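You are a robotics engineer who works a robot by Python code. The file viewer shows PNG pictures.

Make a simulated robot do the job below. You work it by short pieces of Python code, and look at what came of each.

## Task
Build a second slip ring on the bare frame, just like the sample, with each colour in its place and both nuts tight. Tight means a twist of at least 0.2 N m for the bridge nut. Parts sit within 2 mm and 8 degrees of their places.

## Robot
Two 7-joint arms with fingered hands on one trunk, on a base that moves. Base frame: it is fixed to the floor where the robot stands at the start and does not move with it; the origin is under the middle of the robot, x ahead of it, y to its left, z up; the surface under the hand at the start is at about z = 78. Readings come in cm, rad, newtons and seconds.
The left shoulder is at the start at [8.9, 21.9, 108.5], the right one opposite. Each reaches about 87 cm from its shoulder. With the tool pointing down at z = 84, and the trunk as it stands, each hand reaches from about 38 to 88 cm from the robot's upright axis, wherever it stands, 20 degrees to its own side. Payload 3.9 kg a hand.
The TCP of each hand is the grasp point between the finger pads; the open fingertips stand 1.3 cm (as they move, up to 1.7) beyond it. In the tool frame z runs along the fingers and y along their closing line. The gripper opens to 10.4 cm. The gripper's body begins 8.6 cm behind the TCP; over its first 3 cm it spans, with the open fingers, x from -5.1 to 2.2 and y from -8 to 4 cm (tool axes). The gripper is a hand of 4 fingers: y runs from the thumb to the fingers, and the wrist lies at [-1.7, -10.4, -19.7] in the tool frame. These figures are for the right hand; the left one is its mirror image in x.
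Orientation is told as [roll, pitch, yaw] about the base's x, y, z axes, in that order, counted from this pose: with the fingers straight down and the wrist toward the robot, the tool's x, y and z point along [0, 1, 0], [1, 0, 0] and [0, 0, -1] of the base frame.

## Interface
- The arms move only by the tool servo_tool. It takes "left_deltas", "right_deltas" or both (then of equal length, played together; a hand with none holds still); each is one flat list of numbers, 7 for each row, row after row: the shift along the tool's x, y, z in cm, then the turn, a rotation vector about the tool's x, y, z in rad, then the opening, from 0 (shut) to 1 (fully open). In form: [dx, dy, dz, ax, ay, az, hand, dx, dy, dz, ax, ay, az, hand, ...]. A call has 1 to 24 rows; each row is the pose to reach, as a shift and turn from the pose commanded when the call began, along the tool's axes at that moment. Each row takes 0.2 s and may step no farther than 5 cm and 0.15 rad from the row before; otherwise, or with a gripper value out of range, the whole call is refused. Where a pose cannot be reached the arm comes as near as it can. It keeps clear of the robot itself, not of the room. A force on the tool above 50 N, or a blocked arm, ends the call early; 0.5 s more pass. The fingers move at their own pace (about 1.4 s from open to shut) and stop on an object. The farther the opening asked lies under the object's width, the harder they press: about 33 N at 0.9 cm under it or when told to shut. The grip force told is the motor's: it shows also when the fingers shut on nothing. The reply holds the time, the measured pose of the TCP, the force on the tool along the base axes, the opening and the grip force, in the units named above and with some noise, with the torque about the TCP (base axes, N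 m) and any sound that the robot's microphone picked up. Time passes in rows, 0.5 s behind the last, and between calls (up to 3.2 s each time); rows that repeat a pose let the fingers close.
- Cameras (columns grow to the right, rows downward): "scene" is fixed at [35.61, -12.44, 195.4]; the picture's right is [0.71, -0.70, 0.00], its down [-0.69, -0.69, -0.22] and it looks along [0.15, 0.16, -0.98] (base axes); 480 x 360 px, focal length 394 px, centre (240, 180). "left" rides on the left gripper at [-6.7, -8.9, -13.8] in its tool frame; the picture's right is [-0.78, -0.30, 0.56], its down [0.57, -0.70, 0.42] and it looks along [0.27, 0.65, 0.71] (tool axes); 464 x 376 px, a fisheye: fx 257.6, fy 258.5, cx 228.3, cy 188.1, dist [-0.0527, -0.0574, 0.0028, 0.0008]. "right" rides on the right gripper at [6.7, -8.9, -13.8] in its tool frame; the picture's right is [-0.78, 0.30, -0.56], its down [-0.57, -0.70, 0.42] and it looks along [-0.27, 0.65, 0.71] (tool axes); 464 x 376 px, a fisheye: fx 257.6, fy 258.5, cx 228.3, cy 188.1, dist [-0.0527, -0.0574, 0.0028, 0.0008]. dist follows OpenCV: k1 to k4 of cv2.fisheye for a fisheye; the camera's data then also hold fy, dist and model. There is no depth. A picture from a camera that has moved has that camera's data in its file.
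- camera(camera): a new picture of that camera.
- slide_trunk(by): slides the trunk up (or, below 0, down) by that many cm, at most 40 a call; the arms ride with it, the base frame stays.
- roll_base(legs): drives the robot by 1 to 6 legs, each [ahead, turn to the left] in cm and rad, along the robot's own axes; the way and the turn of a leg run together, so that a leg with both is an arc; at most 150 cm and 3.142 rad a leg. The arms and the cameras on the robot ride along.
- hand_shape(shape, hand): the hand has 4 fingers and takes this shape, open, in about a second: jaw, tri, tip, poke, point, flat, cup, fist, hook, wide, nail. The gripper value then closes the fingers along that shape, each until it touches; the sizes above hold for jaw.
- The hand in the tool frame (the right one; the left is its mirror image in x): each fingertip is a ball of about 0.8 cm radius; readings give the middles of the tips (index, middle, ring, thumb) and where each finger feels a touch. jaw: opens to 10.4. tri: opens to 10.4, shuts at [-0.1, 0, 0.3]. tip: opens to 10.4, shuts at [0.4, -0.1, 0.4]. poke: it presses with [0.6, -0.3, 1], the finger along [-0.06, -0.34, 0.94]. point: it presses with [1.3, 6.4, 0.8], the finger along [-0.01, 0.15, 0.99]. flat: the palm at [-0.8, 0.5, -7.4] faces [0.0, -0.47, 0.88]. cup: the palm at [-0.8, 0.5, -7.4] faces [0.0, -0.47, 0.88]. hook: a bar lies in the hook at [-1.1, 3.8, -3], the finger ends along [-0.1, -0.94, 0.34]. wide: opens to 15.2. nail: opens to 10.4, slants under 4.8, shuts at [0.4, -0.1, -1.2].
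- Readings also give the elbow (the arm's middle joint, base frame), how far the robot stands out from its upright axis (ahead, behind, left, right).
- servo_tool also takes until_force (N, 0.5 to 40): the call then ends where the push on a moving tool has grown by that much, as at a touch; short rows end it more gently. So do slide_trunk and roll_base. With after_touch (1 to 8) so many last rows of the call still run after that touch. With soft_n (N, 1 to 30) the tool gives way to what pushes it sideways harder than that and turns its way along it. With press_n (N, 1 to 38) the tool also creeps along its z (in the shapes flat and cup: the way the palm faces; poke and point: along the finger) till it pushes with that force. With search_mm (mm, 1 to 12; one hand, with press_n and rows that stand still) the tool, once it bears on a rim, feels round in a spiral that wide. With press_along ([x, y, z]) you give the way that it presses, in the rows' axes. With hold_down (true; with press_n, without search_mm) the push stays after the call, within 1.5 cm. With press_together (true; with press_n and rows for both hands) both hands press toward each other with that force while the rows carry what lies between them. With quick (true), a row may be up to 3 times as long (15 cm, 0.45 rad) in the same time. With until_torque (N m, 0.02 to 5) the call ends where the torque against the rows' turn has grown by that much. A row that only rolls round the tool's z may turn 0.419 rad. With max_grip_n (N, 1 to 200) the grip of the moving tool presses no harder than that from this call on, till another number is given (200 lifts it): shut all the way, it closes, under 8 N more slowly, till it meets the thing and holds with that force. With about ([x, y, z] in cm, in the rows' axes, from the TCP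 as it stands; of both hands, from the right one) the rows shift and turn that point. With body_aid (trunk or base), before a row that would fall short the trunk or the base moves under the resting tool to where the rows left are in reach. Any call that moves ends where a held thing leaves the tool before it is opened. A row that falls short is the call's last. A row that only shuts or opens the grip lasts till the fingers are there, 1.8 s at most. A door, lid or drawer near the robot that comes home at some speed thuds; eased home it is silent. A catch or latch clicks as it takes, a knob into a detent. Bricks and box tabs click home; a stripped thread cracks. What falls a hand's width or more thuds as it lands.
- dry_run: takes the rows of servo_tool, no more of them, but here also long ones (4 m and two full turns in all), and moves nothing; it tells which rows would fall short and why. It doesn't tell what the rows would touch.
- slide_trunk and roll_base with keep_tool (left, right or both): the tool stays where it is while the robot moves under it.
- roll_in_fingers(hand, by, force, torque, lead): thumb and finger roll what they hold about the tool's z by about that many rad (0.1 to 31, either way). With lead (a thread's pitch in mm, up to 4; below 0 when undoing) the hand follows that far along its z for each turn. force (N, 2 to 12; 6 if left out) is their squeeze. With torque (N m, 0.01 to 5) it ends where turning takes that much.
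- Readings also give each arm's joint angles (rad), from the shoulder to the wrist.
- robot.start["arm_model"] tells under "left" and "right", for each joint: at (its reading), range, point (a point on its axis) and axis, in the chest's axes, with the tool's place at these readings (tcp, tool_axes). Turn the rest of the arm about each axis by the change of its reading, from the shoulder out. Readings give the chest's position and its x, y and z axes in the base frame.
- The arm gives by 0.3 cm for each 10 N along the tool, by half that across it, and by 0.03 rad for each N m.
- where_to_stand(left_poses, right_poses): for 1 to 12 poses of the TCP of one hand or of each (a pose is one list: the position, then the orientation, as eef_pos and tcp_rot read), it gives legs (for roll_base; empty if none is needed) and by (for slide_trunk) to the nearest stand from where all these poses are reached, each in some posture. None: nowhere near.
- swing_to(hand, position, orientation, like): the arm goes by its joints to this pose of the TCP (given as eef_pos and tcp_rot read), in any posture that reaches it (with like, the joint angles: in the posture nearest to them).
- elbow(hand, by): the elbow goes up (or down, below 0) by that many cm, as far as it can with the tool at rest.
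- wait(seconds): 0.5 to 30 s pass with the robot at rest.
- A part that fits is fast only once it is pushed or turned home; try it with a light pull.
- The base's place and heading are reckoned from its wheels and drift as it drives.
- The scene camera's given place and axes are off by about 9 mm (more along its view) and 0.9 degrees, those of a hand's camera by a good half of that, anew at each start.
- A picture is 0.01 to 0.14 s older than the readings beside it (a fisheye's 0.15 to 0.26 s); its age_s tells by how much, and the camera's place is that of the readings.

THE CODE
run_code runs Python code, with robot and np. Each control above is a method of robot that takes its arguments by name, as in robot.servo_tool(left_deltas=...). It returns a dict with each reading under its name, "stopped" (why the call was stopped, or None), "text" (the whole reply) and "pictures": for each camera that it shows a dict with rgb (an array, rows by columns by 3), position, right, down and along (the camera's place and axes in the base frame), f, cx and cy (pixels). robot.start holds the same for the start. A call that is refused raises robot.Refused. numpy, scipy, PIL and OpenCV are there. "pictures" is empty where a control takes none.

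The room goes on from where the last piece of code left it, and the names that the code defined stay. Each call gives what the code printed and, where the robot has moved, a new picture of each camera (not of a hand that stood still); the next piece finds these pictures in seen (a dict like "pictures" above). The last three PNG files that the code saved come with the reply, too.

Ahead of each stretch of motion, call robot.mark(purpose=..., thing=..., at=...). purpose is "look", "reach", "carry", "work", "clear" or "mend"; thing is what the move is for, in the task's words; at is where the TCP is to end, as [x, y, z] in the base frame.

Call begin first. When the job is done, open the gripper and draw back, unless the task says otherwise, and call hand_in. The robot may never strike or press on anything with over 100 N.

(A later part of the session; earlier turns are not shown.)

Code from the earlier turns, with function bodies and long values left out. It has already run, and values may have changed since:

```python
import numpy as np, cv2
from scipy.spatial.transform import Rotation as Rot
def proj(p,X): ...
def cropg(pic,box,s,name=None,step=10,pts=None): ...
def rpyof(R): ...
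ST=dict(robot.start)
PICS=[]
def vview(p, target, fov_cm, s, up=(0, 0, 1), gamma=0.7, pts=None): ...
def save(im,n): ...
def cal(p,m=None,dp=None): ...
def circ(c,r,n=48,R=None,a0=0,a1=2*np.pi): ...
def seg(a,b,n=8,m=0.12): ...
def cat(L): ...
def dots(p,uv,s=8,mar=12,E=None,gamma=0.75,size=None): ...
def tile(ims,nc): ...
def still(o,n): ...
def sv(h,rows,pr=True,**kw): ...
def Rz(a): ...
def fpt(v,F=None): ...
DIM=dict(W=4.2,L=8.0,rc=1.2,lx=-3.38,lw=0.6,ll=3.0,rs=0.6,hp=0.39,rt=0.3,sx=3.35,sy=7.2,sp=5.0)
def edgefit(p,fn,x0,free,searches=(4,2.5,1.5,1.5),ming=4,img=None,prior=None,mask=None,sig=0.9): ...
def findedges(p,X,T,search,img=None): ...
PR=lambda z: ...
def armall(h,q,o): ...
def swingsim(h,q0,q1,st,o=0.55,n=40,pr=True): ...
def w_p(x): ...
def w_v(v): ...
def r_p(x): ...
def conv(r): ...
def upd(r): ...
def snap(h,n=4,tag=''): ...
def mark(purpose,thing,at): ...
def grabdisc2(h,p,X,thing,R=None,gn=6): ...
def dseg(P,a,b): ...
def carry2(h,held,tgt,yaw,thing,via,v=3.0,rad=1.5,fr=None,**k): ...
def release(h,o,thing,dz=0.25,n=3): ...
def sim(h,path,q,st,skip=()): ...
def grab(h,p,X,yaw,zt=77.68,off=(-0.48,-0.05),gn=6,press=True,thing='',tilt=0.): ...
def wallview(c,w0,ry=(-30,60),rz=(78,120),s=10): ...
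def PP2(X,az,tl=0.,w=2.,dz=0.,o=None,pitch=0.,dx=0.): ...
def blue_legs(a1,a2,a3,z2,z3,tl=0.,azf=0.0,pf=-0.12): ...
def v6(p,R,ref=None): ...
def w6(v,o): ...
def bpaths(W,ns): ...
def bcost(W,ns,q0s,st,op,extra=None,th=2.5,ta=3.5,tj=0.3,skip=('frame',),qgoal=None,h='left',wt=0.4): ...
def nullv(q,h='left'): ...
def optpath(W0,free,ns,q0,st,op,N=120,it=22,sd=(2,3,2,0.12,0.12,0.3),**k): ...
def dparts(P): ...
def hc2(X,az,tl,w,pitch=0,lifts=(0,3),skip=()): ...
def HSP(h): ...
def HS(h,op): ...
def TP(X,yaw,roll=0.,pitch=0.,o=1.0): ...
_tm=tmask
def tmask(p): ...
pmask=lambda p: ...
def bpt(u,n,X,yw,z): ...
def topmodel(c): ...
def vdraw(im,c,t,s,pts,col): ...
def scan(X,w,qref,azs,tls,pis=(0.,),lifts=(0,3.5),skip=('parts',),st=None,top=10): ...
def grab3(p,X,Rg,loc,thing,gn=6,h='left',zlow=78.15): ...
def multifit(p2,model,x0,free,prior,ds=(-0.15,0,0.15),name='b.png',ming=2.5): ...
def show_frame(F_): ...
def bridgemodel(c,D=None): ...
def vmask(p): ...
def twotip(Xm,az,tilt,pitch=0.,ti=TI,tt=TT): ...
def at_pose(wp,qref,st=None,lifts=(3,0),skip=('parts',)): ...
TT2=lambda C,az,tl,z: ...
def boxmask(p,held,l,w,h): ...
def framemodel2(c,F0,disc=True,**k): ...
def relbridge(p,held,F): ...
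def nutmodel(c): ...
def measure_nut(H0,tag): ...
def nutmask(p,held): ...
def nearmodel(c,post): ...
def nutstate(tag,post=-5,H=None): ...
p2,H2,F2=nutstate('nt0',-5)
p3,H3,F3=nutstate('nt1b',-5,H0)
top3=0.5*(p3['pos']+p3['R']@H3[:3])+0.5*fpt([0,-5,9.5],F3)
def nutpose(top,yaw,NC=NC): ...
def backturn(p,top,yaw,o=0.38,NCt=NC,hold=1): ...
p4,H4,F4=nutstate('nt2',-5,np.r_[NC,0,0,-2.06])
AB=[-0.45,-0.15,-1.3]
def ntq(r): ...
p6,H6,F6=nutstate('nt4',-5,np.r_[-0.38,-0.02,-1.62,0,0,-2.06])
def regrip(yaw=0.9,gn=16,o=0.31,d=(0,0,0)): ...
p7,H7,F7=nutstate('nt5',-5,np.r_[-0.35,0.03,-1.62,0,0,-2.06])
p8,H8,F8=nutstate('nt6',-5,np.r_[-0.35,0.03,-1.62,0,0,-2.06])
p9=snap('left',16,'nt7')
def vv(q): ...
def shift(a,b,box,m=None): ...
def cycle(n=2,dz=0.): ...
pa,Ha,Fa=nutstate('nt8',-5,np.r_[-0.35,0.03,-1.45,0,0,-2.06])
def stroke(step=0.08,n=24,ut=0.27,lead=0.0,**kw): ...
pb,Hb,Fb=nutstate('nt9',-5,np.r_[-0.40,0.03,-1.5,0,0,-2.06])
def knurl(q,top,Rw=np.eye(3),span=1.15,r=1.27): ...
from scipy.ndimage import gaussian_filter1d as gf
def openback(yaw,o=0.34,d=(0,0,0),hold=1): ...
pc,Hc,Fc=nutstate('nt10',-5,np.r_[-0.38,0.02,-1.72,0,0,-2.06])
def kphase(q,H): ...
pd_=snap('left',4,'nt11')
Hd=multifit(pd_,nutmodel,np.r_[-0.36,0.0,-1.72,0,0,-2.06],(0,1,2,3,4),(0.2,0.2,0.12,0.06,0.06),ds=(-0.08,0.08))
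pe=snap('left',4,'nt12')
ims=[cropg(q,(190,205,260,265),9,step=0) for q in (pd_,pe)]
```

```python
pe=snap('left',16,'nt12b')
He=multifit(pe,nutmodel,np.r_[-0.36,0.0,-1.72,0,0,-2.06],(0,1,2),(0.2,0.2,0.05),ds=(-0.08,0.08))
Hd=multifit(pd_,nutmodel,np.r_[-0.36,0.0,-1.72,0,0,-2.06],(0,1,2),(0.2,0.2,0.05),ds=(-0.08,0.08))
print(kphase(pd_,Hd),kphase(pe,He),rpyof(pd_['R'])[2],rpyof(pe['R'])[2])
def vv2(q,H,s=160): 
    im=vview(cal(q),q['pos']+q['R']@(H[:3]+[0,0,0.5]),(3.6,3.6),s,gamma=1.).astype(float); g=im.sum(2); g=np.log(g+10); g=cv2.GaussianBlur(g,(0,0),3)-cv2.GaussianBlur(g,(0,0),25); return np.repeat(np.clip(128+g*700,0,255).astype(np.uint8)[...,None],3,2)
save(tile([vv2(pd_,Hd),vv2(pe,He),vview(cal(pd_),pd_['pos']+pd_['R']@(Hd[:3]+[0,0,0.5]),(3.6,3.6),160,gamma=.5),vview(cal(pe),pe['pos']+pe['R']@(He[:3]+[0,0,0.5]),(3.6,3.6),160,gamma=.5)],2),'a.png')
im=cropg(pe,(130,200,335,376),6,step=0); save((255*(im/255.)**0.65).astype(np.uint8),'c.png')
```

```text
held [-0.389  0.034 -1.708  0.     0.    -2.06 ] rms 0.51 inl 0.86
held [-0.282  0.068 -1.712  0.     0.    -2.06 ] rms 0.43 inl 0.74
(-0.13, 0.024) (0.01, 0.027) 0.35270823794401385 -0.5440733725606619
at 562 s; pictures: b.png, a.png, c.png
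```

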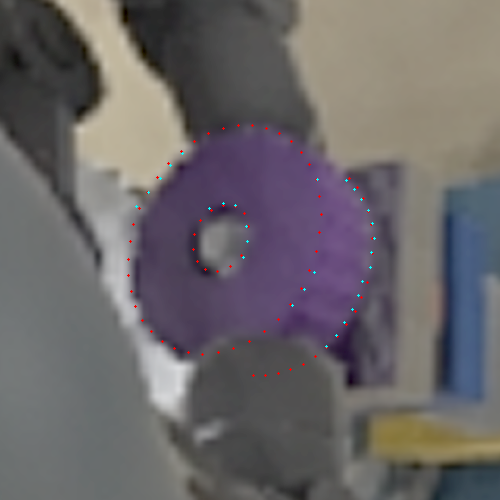

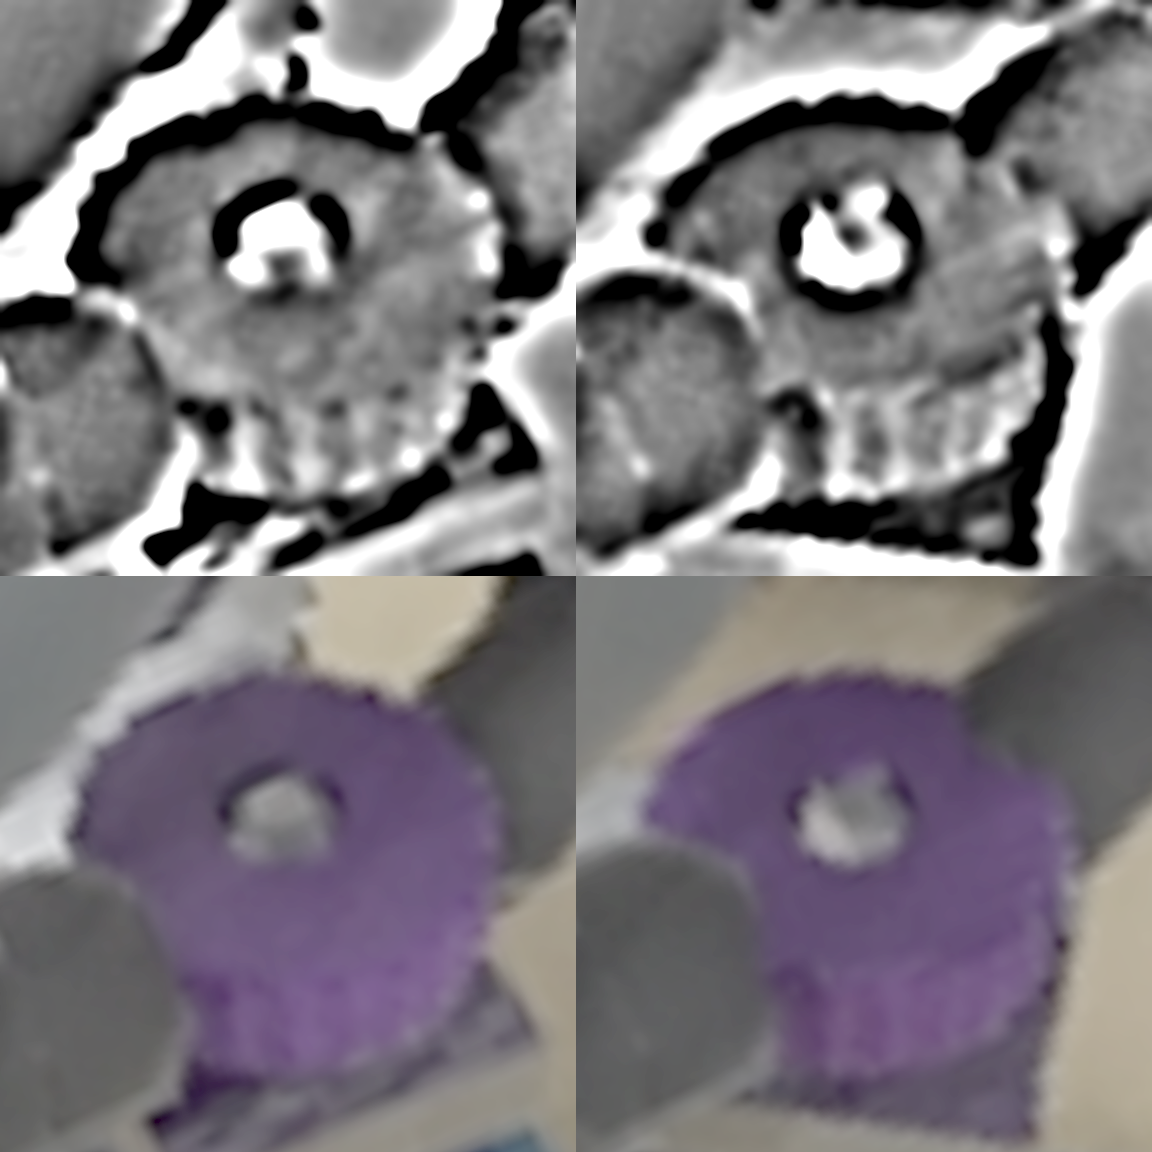

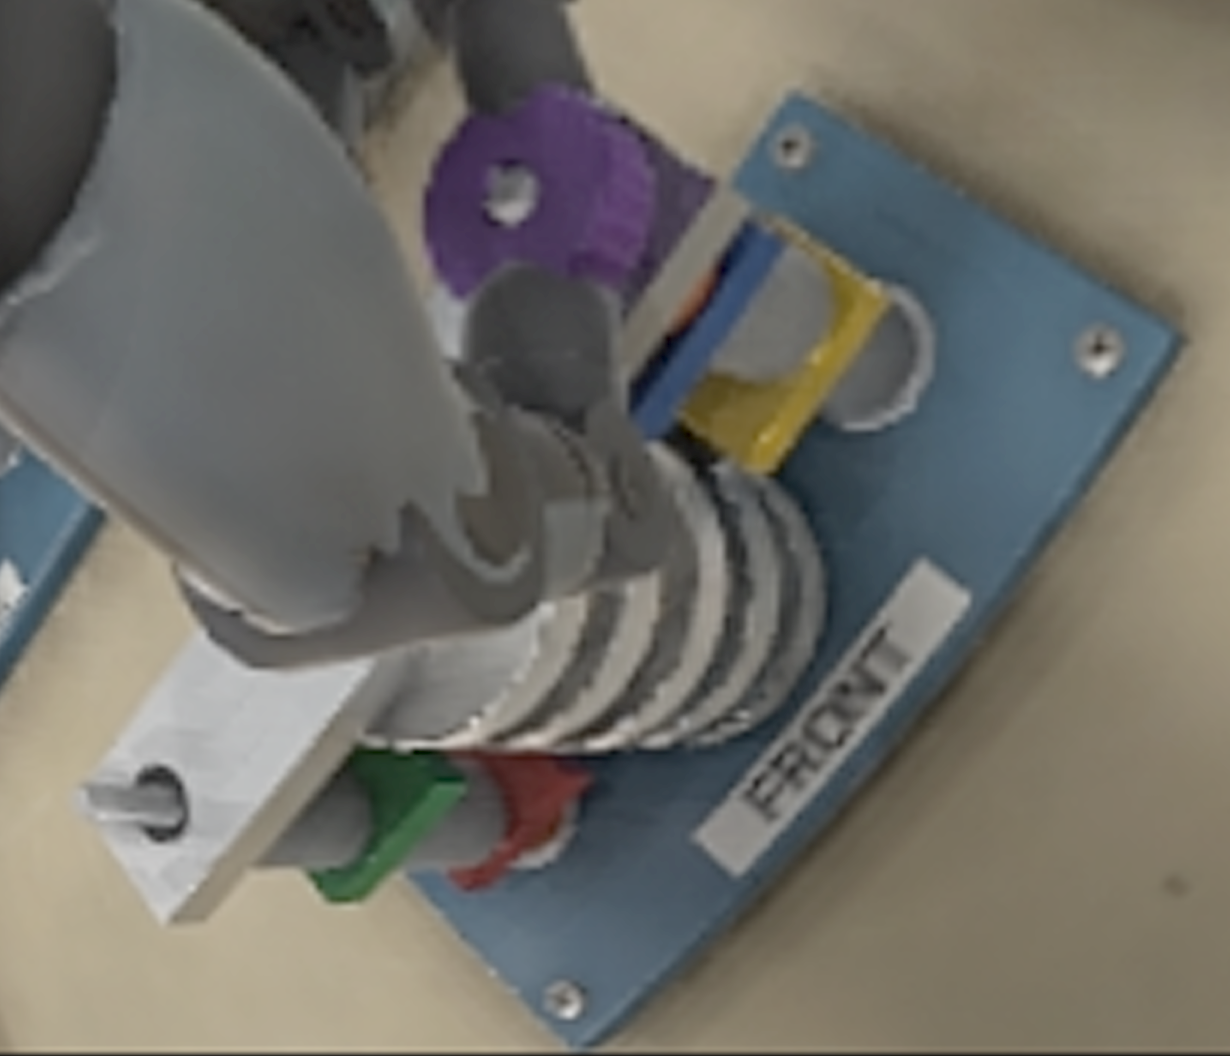

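```python
def jm_(c,post):
    # x: F(4), tilt(2), bridge bx,by,byaw, nut z, bw, bl, nut r, nut h, bz
    def fn(x,parts=False):
        Rf=Rot.from_rotvec([x[4],x[5],0]).as_matrix()@Rz(x[3]); piv=np.array([0,post,8.]); t=fpt(piv,x[:4])-Rf@piv
        L=[circ([sx*DIM['sx'],sy*DIM['sy'],0.05],0.42,12) for sx in(-1,1) for sy in(-1,1)]
        a_,b_,l=DIM['lx']-DIM['lw'],DIM['lx']+DIM['lw'],DIM['ll']
        L+=[seg([a_,-l,.01],[a_,l,.01],10),seg([b_,-l,.01],[b_,l,.01],10),seg([a_,l,.01],[b_,l,.01],4,.25),seg([a_,-l,.01],[b_,-l,.01],4,.25)]
        L+=[seg([4.2,-8,0],[4.2,8,0],20),seg([-4.2,np.sign(post)*8,0],[4.2,np.sign(post)*8,0],10)]
        Xp,Tp=cat(L); w,l,z=x[10],x[11],x[14]; sg=np.sign(post)
        Xb,Tb=cat([seg([s*w,-l,z],[s*w,l,z],44,0.02) for s in(-1,1)]+[seg([-w,s*l,z],[w,s*l,z],9,0.08) for s in (-1,1)]+[circ([0,-post,z],0.625,16)])
        Rb=Rz(x[8]); Xb=(Xb-[0,post,0])@Rb.T+[x[6],post+x[7],0]; Tb=Tb@Rb.T
        v=(c['position']-t)@Rf-np.array([0,post,9.4]); a=np.arctan2(v[1],v[0]); cn=np.array([0,post,x[9]])
        Xn,Tn=cat([circ(cn,x[12],26,None,a+1.45,a+2*np.pi-1.45),circ(cn-[0,0,x[13]],x[12],22,None,a-1.35,a+1.35)])
        X=np.r_[Xp,Xb,Xn]; T=np.r_[Tp,Tb,Tn]
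        if parts: return len(Xp),len(Xb),len(Xn)
        return X@Rf.T+t,T@Rf.T
    return fn
def jfit1(q,H,F,post=-5,z0=9.42):
    c=cal(q); fn=jm_(c,post); x0=np.r_[F,0,0,0.03,-0.04,0,z0,1.28,6.4,1.27,1.0,8.03]; npl,nb,nn=fn(x0,True); m=nutmask(q,H)
    sub=lambda x:tuple(a[:npl+nb] for a in fn(x))
    x,j=edgefit(c,sub,x0,range(9),searches=(2,1.5,1.2),mask=m,prior=(0.3,0.3,0.1,0.004,0.004,0.004,0.05,0.05,0.005),ming=2.5)
    subn=lambda x:tuple(a[npl+nb:] for a in fn(x))
    x,jn=edgefit(c,subn,x,[9],searches=(2.5,1.5,1.2),mask=_tm(q),ming=2.5)
    X,T=fn(x); E,n,st=findedges(c,X,T,1.3); uv=np.clip(proj(c,X).round().astype(int),0,[463,375]); w=np.clip(st/7.5,0,1)*(st>2.5)
    w[:npl+nb]*=~m[uv[:npl+nb,1],uv[:npl+nb,0]]
    # nut points: keep only those with purple just inside and no finger just outside
    for i in range(npl+nb,len(X)):
        a=q['rgb'][int(round(E[i,1]+2*n[i,1])),int(round(E[i,0]+2*n[i,0]))].astype(float); b=q['rgb'][int(round(E[i,1]-2*n[i,1])),int(round(E[i,0]-2*n[i,0]))].astype(float)
        pu=lambda v:v[2]/max(v[1],1); 
        if pu(a)<pu(b): a,b=b,a
        if pu(a)<1.3 or b.mean()<72: w[i]=0
    return dict(q=q,c=c,fn=fn,x=x,E=E,n=n,w=w,idx=(npl,nb,nn))
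_,He2,Fe=nutstate('nt12c',-5,np.r_[He[:3],0,0,-2.06])
SEQ=[('p2',p2,H2,F2,0,9.75),('p3',p3,H3,F3,1,9.5),('p4',p4,H4,F4,1,9.5),('p6',p6,H6,F6,1,9.45),('p7',p7,H7,F7,1,9.4),('p9',p9,H8,F8,1,9.4),('pa',pa,Ha,Fa,2,9.4),('pb',pb,Hb,Fb,2,9.4),('pc',pc,Hc,Fc,2,9.4),('pd',pd_,Hd,Fc+np.r_[pd_['pos']-pc['pos'],0]*0.8,2,9.4),('pe',pe,He,Fe+np.r_[pe['pos']-PICS[-1]['pos'],0],2,9.4)]
JF=[jfit1(q,H,F,-5,z) for nm,q,H,F,ep,z in SEQ]
for s,j in zip(SEQ,JF): print(s[0],j['x'][:10].round(3),[(int((j['w'][a:b]>0).sum())) for a,b in zip(np.r_[0,np.cumsum(j['idx'])[:-1]],np.cumsum(j['idx']))])
ims=[]
for j in JF:
    uv=proj(j['c'],j['fn'](j['x'])[0]); k=np.linalg.norm(uv-[222,240],axis=1)<42
    ims.append(dots(j['c'],uv[k],size=380,mar=2,E=j['E'][k&(j['w']>0)],gamma=0.6))
save(tile(ims,4),'a.png')
```

```text
held [-0.348  0.055 -1.65   0.024  0.022 -2.06 ] rms 0.44 inl 0.92
frame [46.731 -2.163 78.84  -0.081  0.041 -0.032] 84 | nut top [ 0.1  -5.05  9.33] axis [ 0.013 -0.034  0.999]
p2 [46.76  -2.062 78.819 -0.079  0.001  0.     0.043 -0.069  0.     9.78 ] [50, 14, 17]
p3 [46.77  -2.19  78.945 -0.079 -0.     0.     0.039 -0.046  0.002  9.602] [53, 52, 13]
p4 [46.751 -2.017 78.83  -0.08   0.     0.     0.039 -0.05   0.     9.637] [47, 14, 20]
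p6 [46.882 -2.249 78.979 -0.089  0.005 -0.002  0.015 -0.067 -0.007  9.465] [55, 53, 13]
p7 [46.781 -2.278 78.855 -0.081 -0.001 -0.     0.017 -0.05   0.003  9.495] [62, 54, 18]
p9 [46.725 -2.087 78.85  -0.077 -0.    -0.001  0.019 -0.053  0.004  9.455] [63, 54, 12]
pa [46.641 -2.085 78.841 -0.082 -0.001  0.001  0.045 -0.021 -0.001  9.401] [48, 22, 22]
pb [46.634 -2.299 78.903 -0.078 -0.001 -0.     0.014 -0.037  0.004  9.357] [51, 43, 23]
pc [46.588 -2.029 78.857 -0.079 -0.001 -0.     0.031 -0.03   0.     9.459] [40, 9, 15]
pd [46.719 -2.068 78.919 -0.08  -0.    -0.002  0.005 -0.035 -0.     9.469] [43, 13, 6]
pe [46.696 -2.181 78.899 -0.084  0.001 -0.001  0.029  0.002 -0.005  9.408] [77, 31, 17]
at 562 s; pictures: b.png, a.png
```

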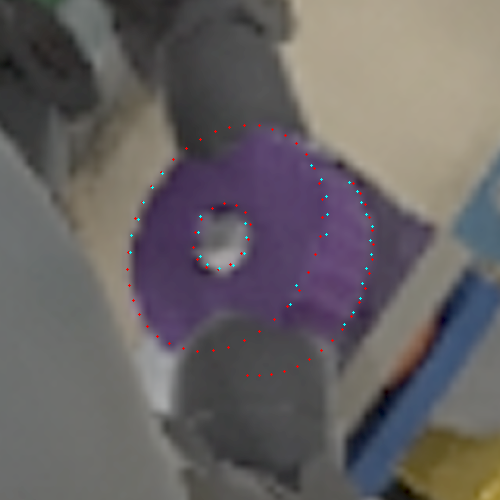

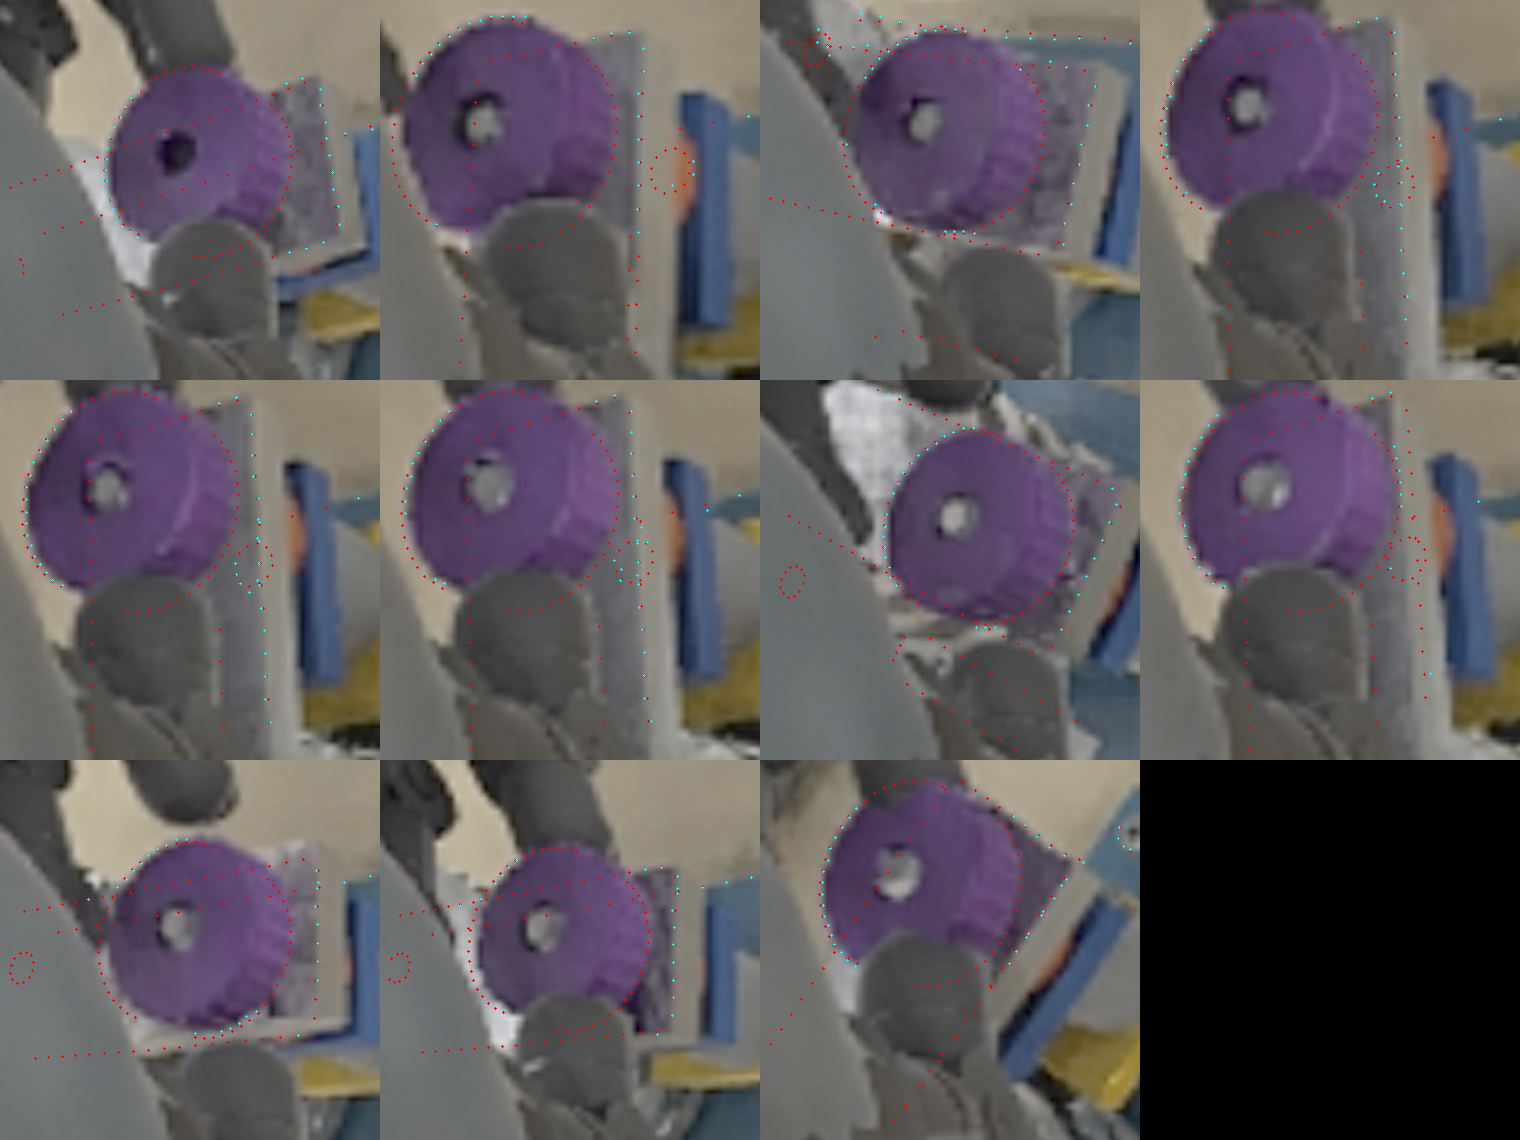

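```python
r=stroke(0.1,8,ut=0.18)
pf=snap('left',8,'nt13')
ims=[cropg(q,(190,205,260,265),7,step=0) for q in (p9,pb,pf)]
save((255*(np.concatenate(ims,1)/255.)**0.6).astype(np.uint8),'c.png')
```

```text
stop: None | pos [46.757, -7.27, 86.51] rot [-0.003, 0.0, -1.3425] F [-2.4, 0.9, 0.6] T [-0.05, -0.03, 0.2] open 1.4 grip 27.8
   > left_touch: [[-0.8, 0.98, -1.29], -, -, [-0.09, -1.3, -1.31]]
   > left joints allow a turn about the tool's z of: [0.175, -5.585]
   tips [[-0.79, 1.22, -1.33], [1.12, -0.34, -5.7], [2.98, -0.36, -6.4], [-0.05, -1.73, -1.32]]
turned 0.797 torque about nut 0.203 t 564.1
at 564 s; pictures: scene, left, c.png
```

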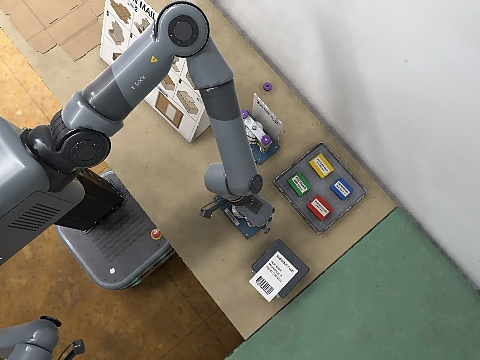

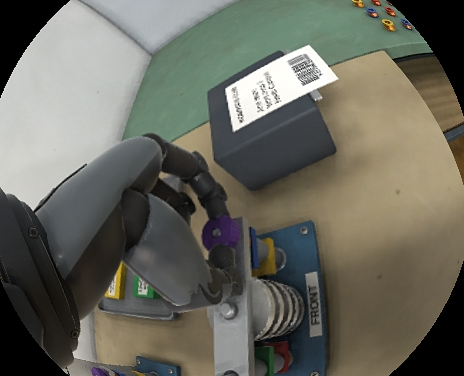

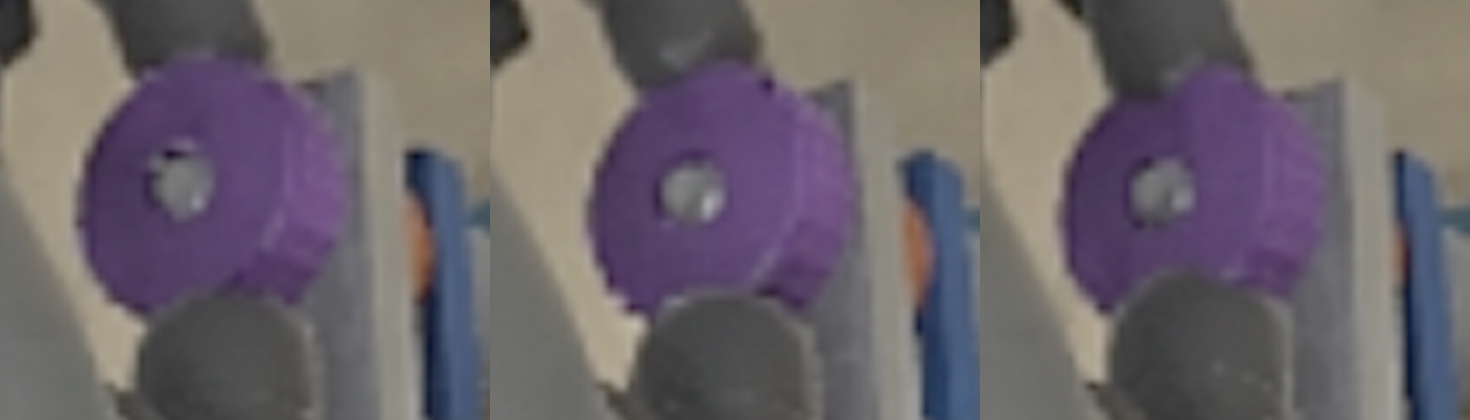

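```python
pf,Hf,Ff=nutstate('nt13b',-5,np.r_[-0.36,0.03,-1.68,0,0,-2.06])
def bfit(q,H,F,post=-5):
    c=cal(q); fn=jm_(c,post); m=nutmask(q,H); best=None
    for bx in (-0.3,-0.15,0,0.15,0.3):
        x0=np.r_[F,0,0,bx,-0.03,bx/5*(-np.sign(post)),9.4,1.28,6.4,1.27,1.0,8.03]; npl,nb,nn=fn(x0,True)
        sub=lambda x:tuple(a[:npl+nb] for a in fn(x))
        x,j=edgefit(c,sub,x0,range(9),searches=(2,1.5,1.2,1.2),mask=m,prior=(0.3,0.3,0.1,0.004,0.003,0.003,0.3,0.08,0.05),ming=2.5)
        print(x[:9].round(3),j['ok'][npl:].sum(),round(j['rms'],2))
        if best is None or j['ok'][npl:].sum()>best[0]: best=(j['ok'][npl:].sum(),x,j)
    _,x,j=best; save(dots(c,j['uv'],size=1000,mar=5,E=j['E'],gamma=0.6),'c.png'); return x
xb=bfit(pf,Hf,Ff)
```

```text
held [-0.327 -0.02  -1.652  0.006 -0.042 -2.06 ] rms 0.33 inl 0.89
frame [46.781 -2.31  78.888 -0.081  0.037 -0.043] 54 | nut top [ 0.01 -5.1   9.24] axis [0.043 0.008 0.999]
[46.776 -2.307 78.88  -0.082 -0.    -0.    -0.115 -0.012 -0.038] 52 0.34
[46.774 -2.307 78.878 -0.082 -0.    -0.    -0.109 -0.011 -0.037] 52 0.34
[46.771 -2.309 78.875 -0.083 -0.    -0.    -0.102 -0.01  -0.037] 52 0.35
[46.766 -2.297 78.912 -0.082 -0.    -0.     0.32   0.014  0.053] 14 0.4
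[46.765 -2.31  78.902 -0.082  0.    -0.     0.35  -0.03   0.058] 12 0.41
at 564 s; pictures: b.png, a.png, c.png
```

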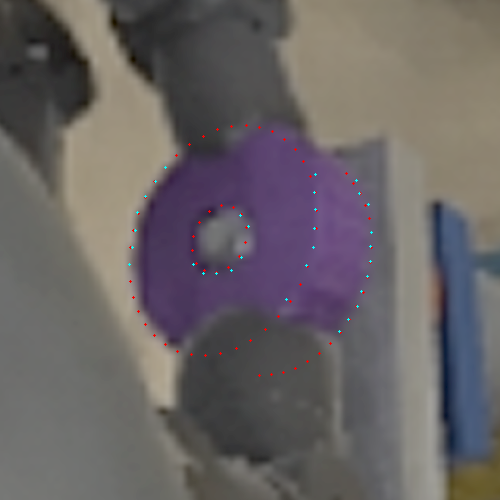

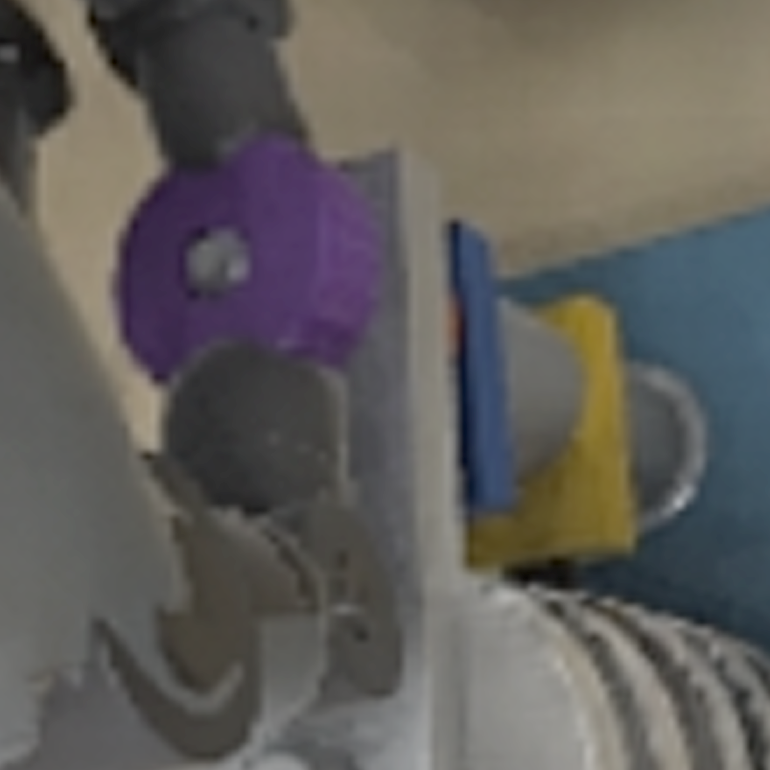

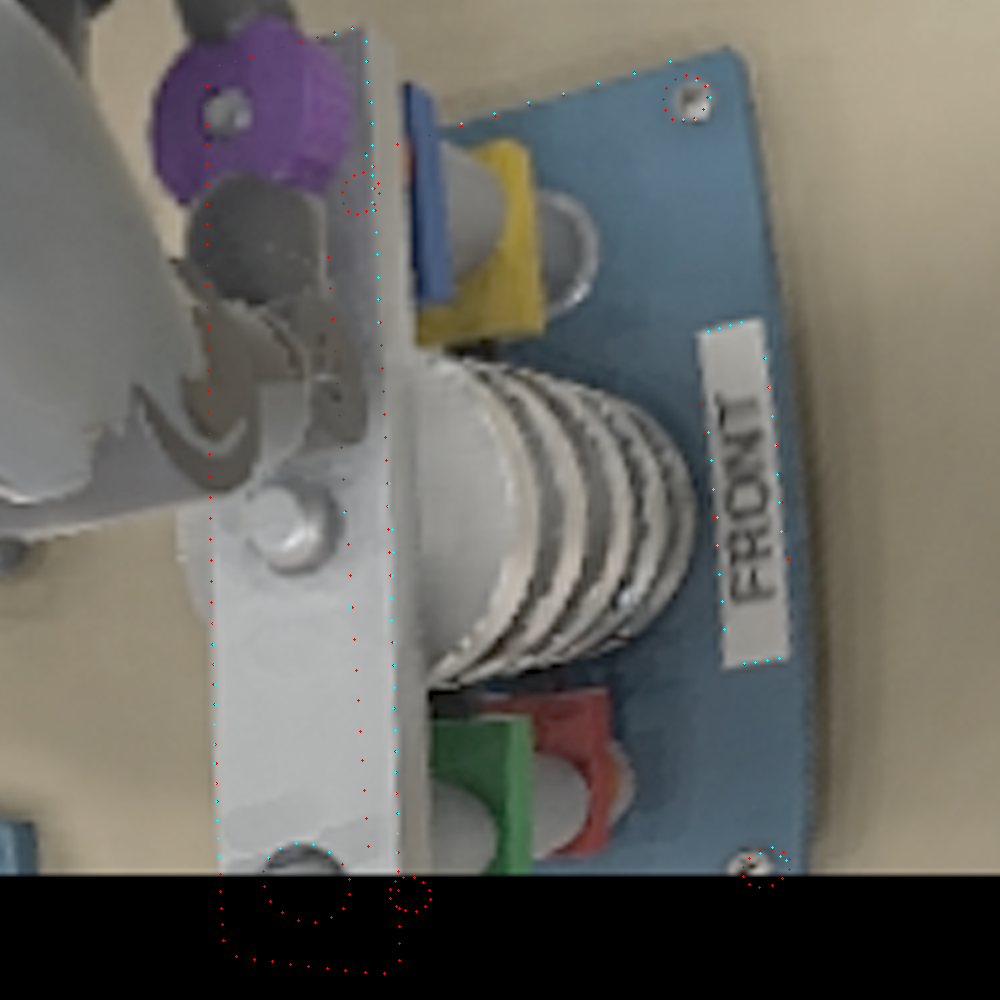

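```python
def fv(q,F,t=(0,0,6.0),fov=(17,9),s=85): return vview(cal(q),fpt(t,F),fov,s,gamma=0.6)
save(tile([fv(p9,JF[5]['x'][:4]),fv(pf,xb[:4])],1),'a.png')
ims=[]
for i in (84,118,122,127,129):
    q=PICS[i]
    for y in (5,-5): ims.append(vview(cal(q),fpt([0,y,7.8]),(4.5,4.5),66,gamma=0.6))
save(tile(ims[0::2]+ims[1::2],5),'b.png')
save(vview(cal(pe),fpt([0,4.5,7.5],JF[-1]['x'][:4]),(7,6),120,gamma=0.6),'c.png')
```

```text
at 564 s; pictures: a.png, b.png, c.png
```

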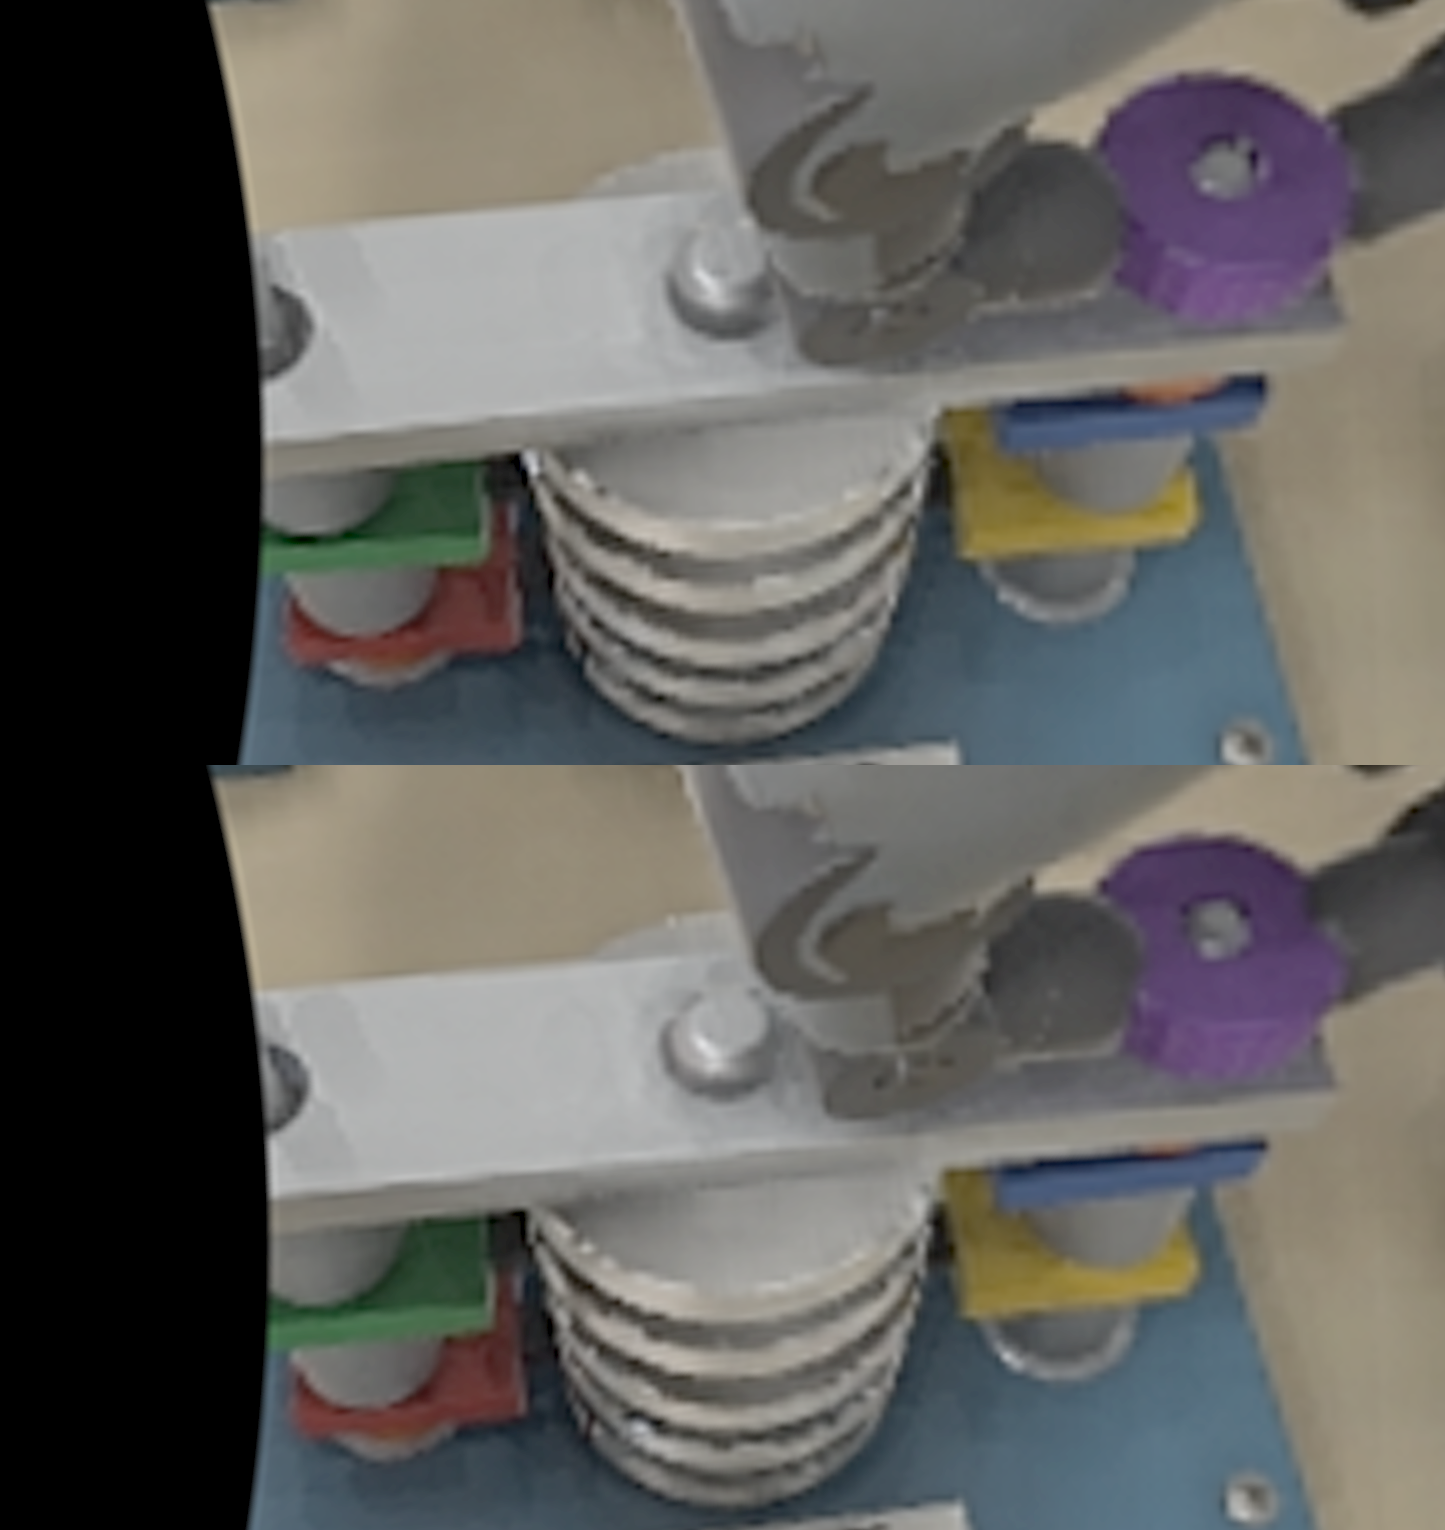

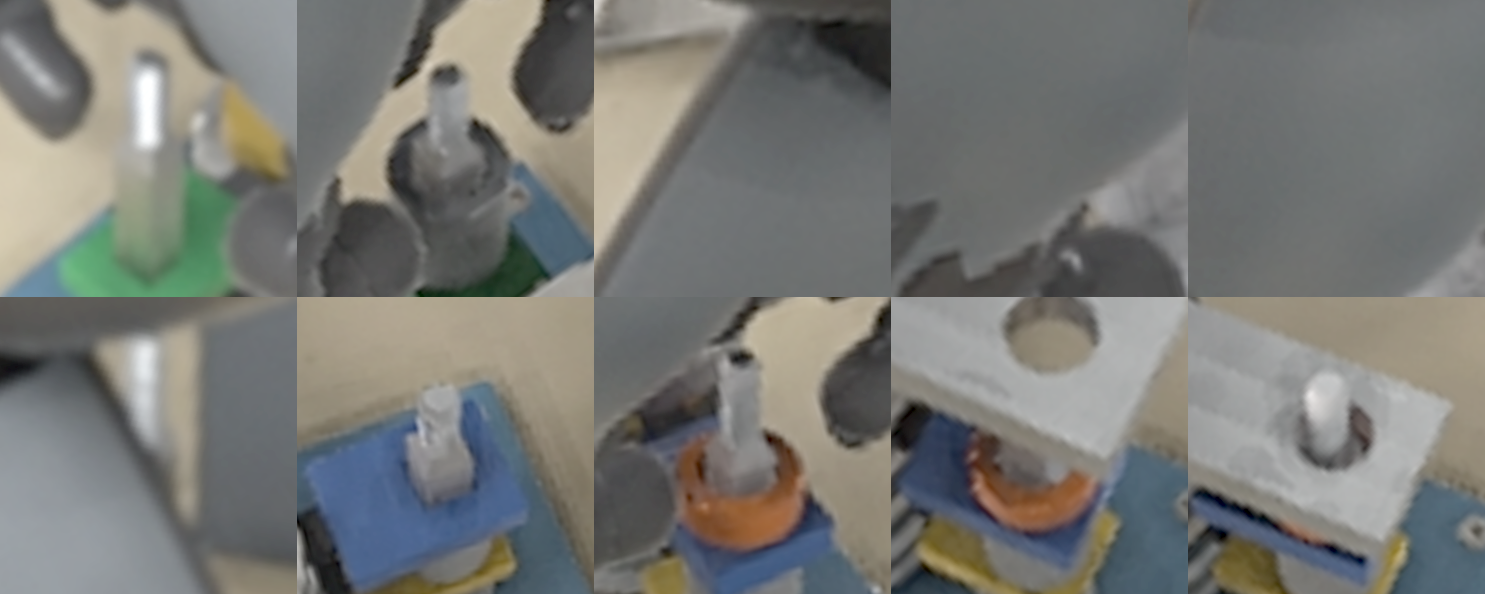

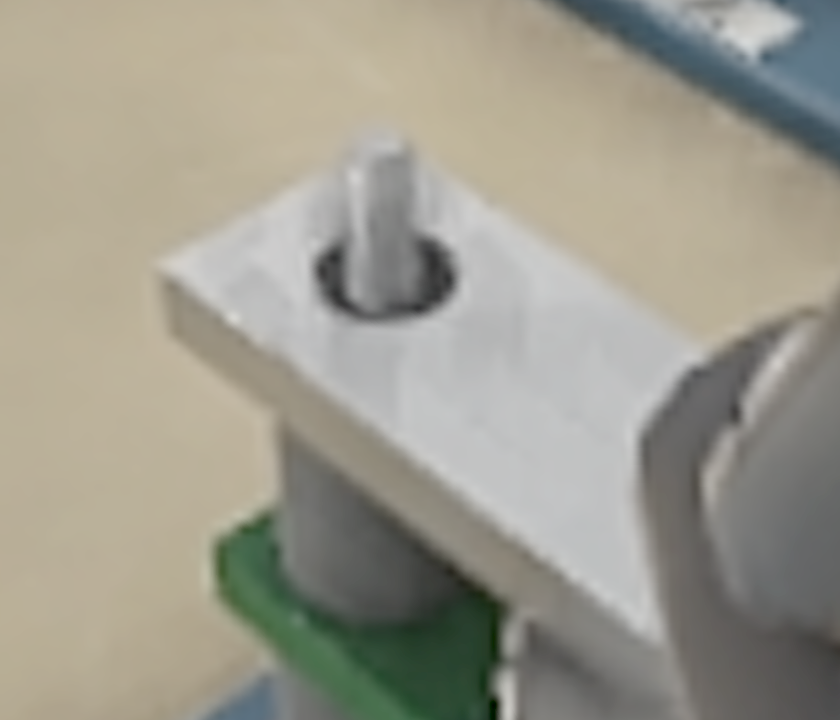

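```python
def brmodel(c):
    def fn(x):
        # F(4), bx,by,bz,yaw,tiltx,w,th
        w,th=x[9],x[10]; l=6.4
        Xb,Tb=cat([seg([s*w,-l,0],[s*w,l,0],70,0.02) for s in(-1,1)]+[seg([-w,-l,-th],[-w,l,-th],70,0.02)]+[seg([-w,s*l,0],[w,s*l,0],12,0.06) for s in (-1,1)]+[circ([0,5,0],0.625,30),circ([0,0,0],0.68,12,None,np.pi-1.3,np.pi+1.3)])
        Rb=Rz(x[7])@Rot.from_rotvec([x[8],0,0]).as_matrix(); Xb=Xb@Rb.T+x[4:7]; Tb=Tb@Rb.T
        return fpt(Xb,x[:4]),Tb@Rz(x[3]).T
    return fn
pf=snap('left',16,'nt13c')
def platefit(q,H,F):
    c=cal(q); fn=jm_(c,-5); x0=np.r_[F,0,0,0,0,0,9.4,1.28,6.4,1.27,1.0,8.03]; npl,nb,nn=fn(x0,True)
    def sub(x):
        X,T=fn(x); a,b=cat([seg([-4.2,-8,0],[-4.2,8,0],24),circ([0,0,8.75],0.42,10)]); return np.r_[X[48:76],X[96:npl],X[:24]],np.r_[T[48:76],T[96:npl],T[:24]]
    x,j=edgefit(c,sub,x0,range(4),searches=(2.5,2,1.5,1.2),mask=nutmask(q,H),prior=(0.3,0.3,0.06,0.001),ming=2.5); return x[:4]
for nm,q,H,F in (('p7',p7,H7,F7),('p9',p9,H8,F8),('pb',pb,Hb,Fb),('pf',pf,Hf,Ff+np.r_[pf['pos']-PICS[-2]['pos'],0])):
    F=platefit(q,H,np.r_[F[:3],-0.08]); c=cal(q); m=nutmask(q,H)
    for free,x0 in (([4,5,6,7,8,9,10],np.r_[F,0.05,0,8.03,-0.018 if nm=='pf' else 0,0.02 if nm=='pf' else 0,1.28,0.6]),):
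        x,j=edgefit(c,brmodel(c),x0,free,searches=(2,1.5,1.2,1.2),mask=m,prior=(.3,.3,0.01,.1,.1,.1,.1),ming=2.0)
        print(nm,F.round(2),x[4:].round(3),j['ok'].sum(),round(j['rms'],2),'sd',j['sd'].round(3))
save(dots(c,j['uv'],size=1100,mar=5,E=j['E'],gamma=0.8),'c.png')
```

```text
p7 [46.8  -2.28 78.84 -0.08] [-0.008 -0.046  8.031 -0.002 -0.011  1.285  0.45 ] 121 0.26 sd [0.013 0.029 0.01  0.011 0.019 0.012 0.038]
p9 [46.76 -2.11 78.79 -0.08] [ 0.012 -0.023  8.031  0.004 -0.014  1.308  0.45 ] 120 0.28 sd [0.014 0.032 0.01  0.014 0.024 0.013 0.037]
pb [46.68 -2.32 78.87 -0.08] [0.01  0.041 8.03  0.042 0.02  1.298 0.747] 141 0.27 sd [0.014 0.027 0.01  0.019 0.034 0.013 0.029]
pf [46.77 -2.3  78.89 -0.08] [ 0.069 -0.02   8.03  -0.037  0.007  1.279  0.751] 149 0.29 sd [0.014 0.031 0.01  0.01  0.018 0.012 0.028]
at 564 s; pictures: c.png
```

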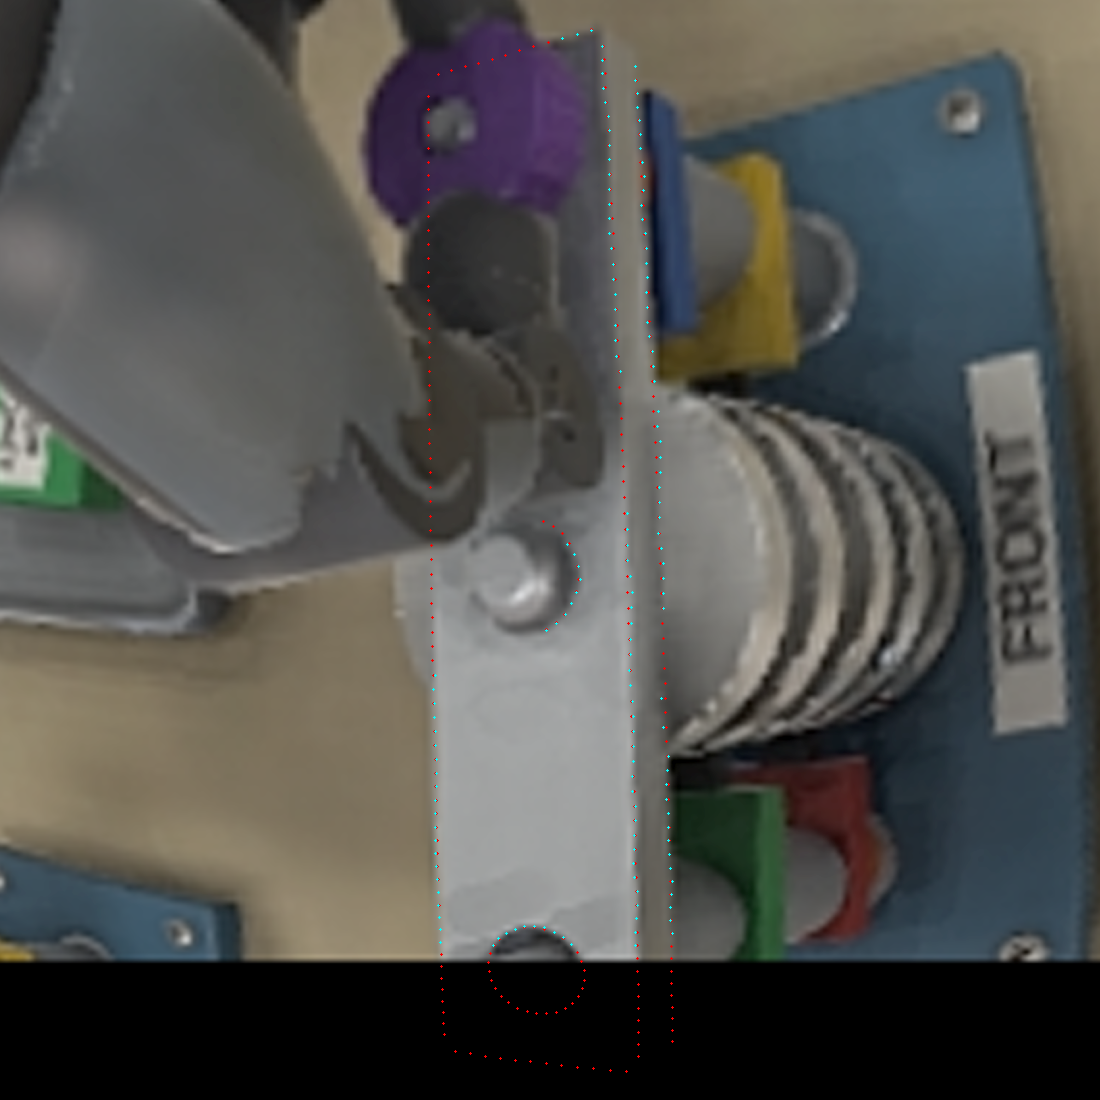

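```python
r=openback(-0.2,o=0.33,d=(0,0,0.03),hold=0)
T0=r['left_wrist_torque'][2]
r=sv('left',still(0,3),max_grip_n=28)
if r['left_gripper_force']>14 and 1.3<r['left_opening']<2.2 and np.linalg.norm(r['left_contact_force'])<8:
    r=stroke(0.06,19,ut=0.29)
```

```text
stop: None | pos [46.449, -6.835, 86.69] rot [0.003, 0.005, -0.2025] F [0.1, 0.6, -0.7] T [-0.03, 0.01, -0.01] open 3.43 grip 0.1
   > left joints allow a turn about the tool's z of: [1.396, -3.84]
   tips [[-0.93, 2.4, -1.2], [1.05, -0.31, -4.63], [3.04, -0.72, -5.4], [0.0, -2.61, -1.27]]
stop: None | pos [46.521, -6.914, 86.73] rot [0.005, 0.005, -0.2025] F [-0.4, -1.1, 0.0] T [-0.03, -0.02, 0.12] open 1.8 grip 27.6
   > left_mean force: [0.24, -0.63, 0.02]
   > left_touch: [[-0.65, 0.93, -1.25], -, -, [-0.16, -1.29, -1.41]]
   > right_mean force: [-0.08, 0.16, 0.15]
   > left joints allow a turn about the tool's z of: [1.396, -3.84]
   tips [[-0.74, 1.47, -1.22], [1.06, -0.3, -5.31], [3.07, -0.74, -6.17], [0.13, -1.88, -1.42]]
stop: None | pos [45.859, -7.385, 86.49] rot [-0.007, 0.003, -1.3475] F [-13.6, -0.5, -1.2] T [-0.02, -0.25, 0.18] open 1.3 grip 27.9
   > left_touch: [[-0.68, 0.79, -1.33], -, -, [0.07, -1.1, -1.39]]
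   > left joints allow a turn about the tool's z of: [0.175, -5.585]
   tips [[-0.82, 1.14, -1.33], [1.01, -0.22, -5.71], [2.97, -0.45, -6.44], [-0.18, -1.69, -1.36]]
turned 1.145 torque about nut 0.172 t 576.4
at 576 s; pictures: scene, left
```

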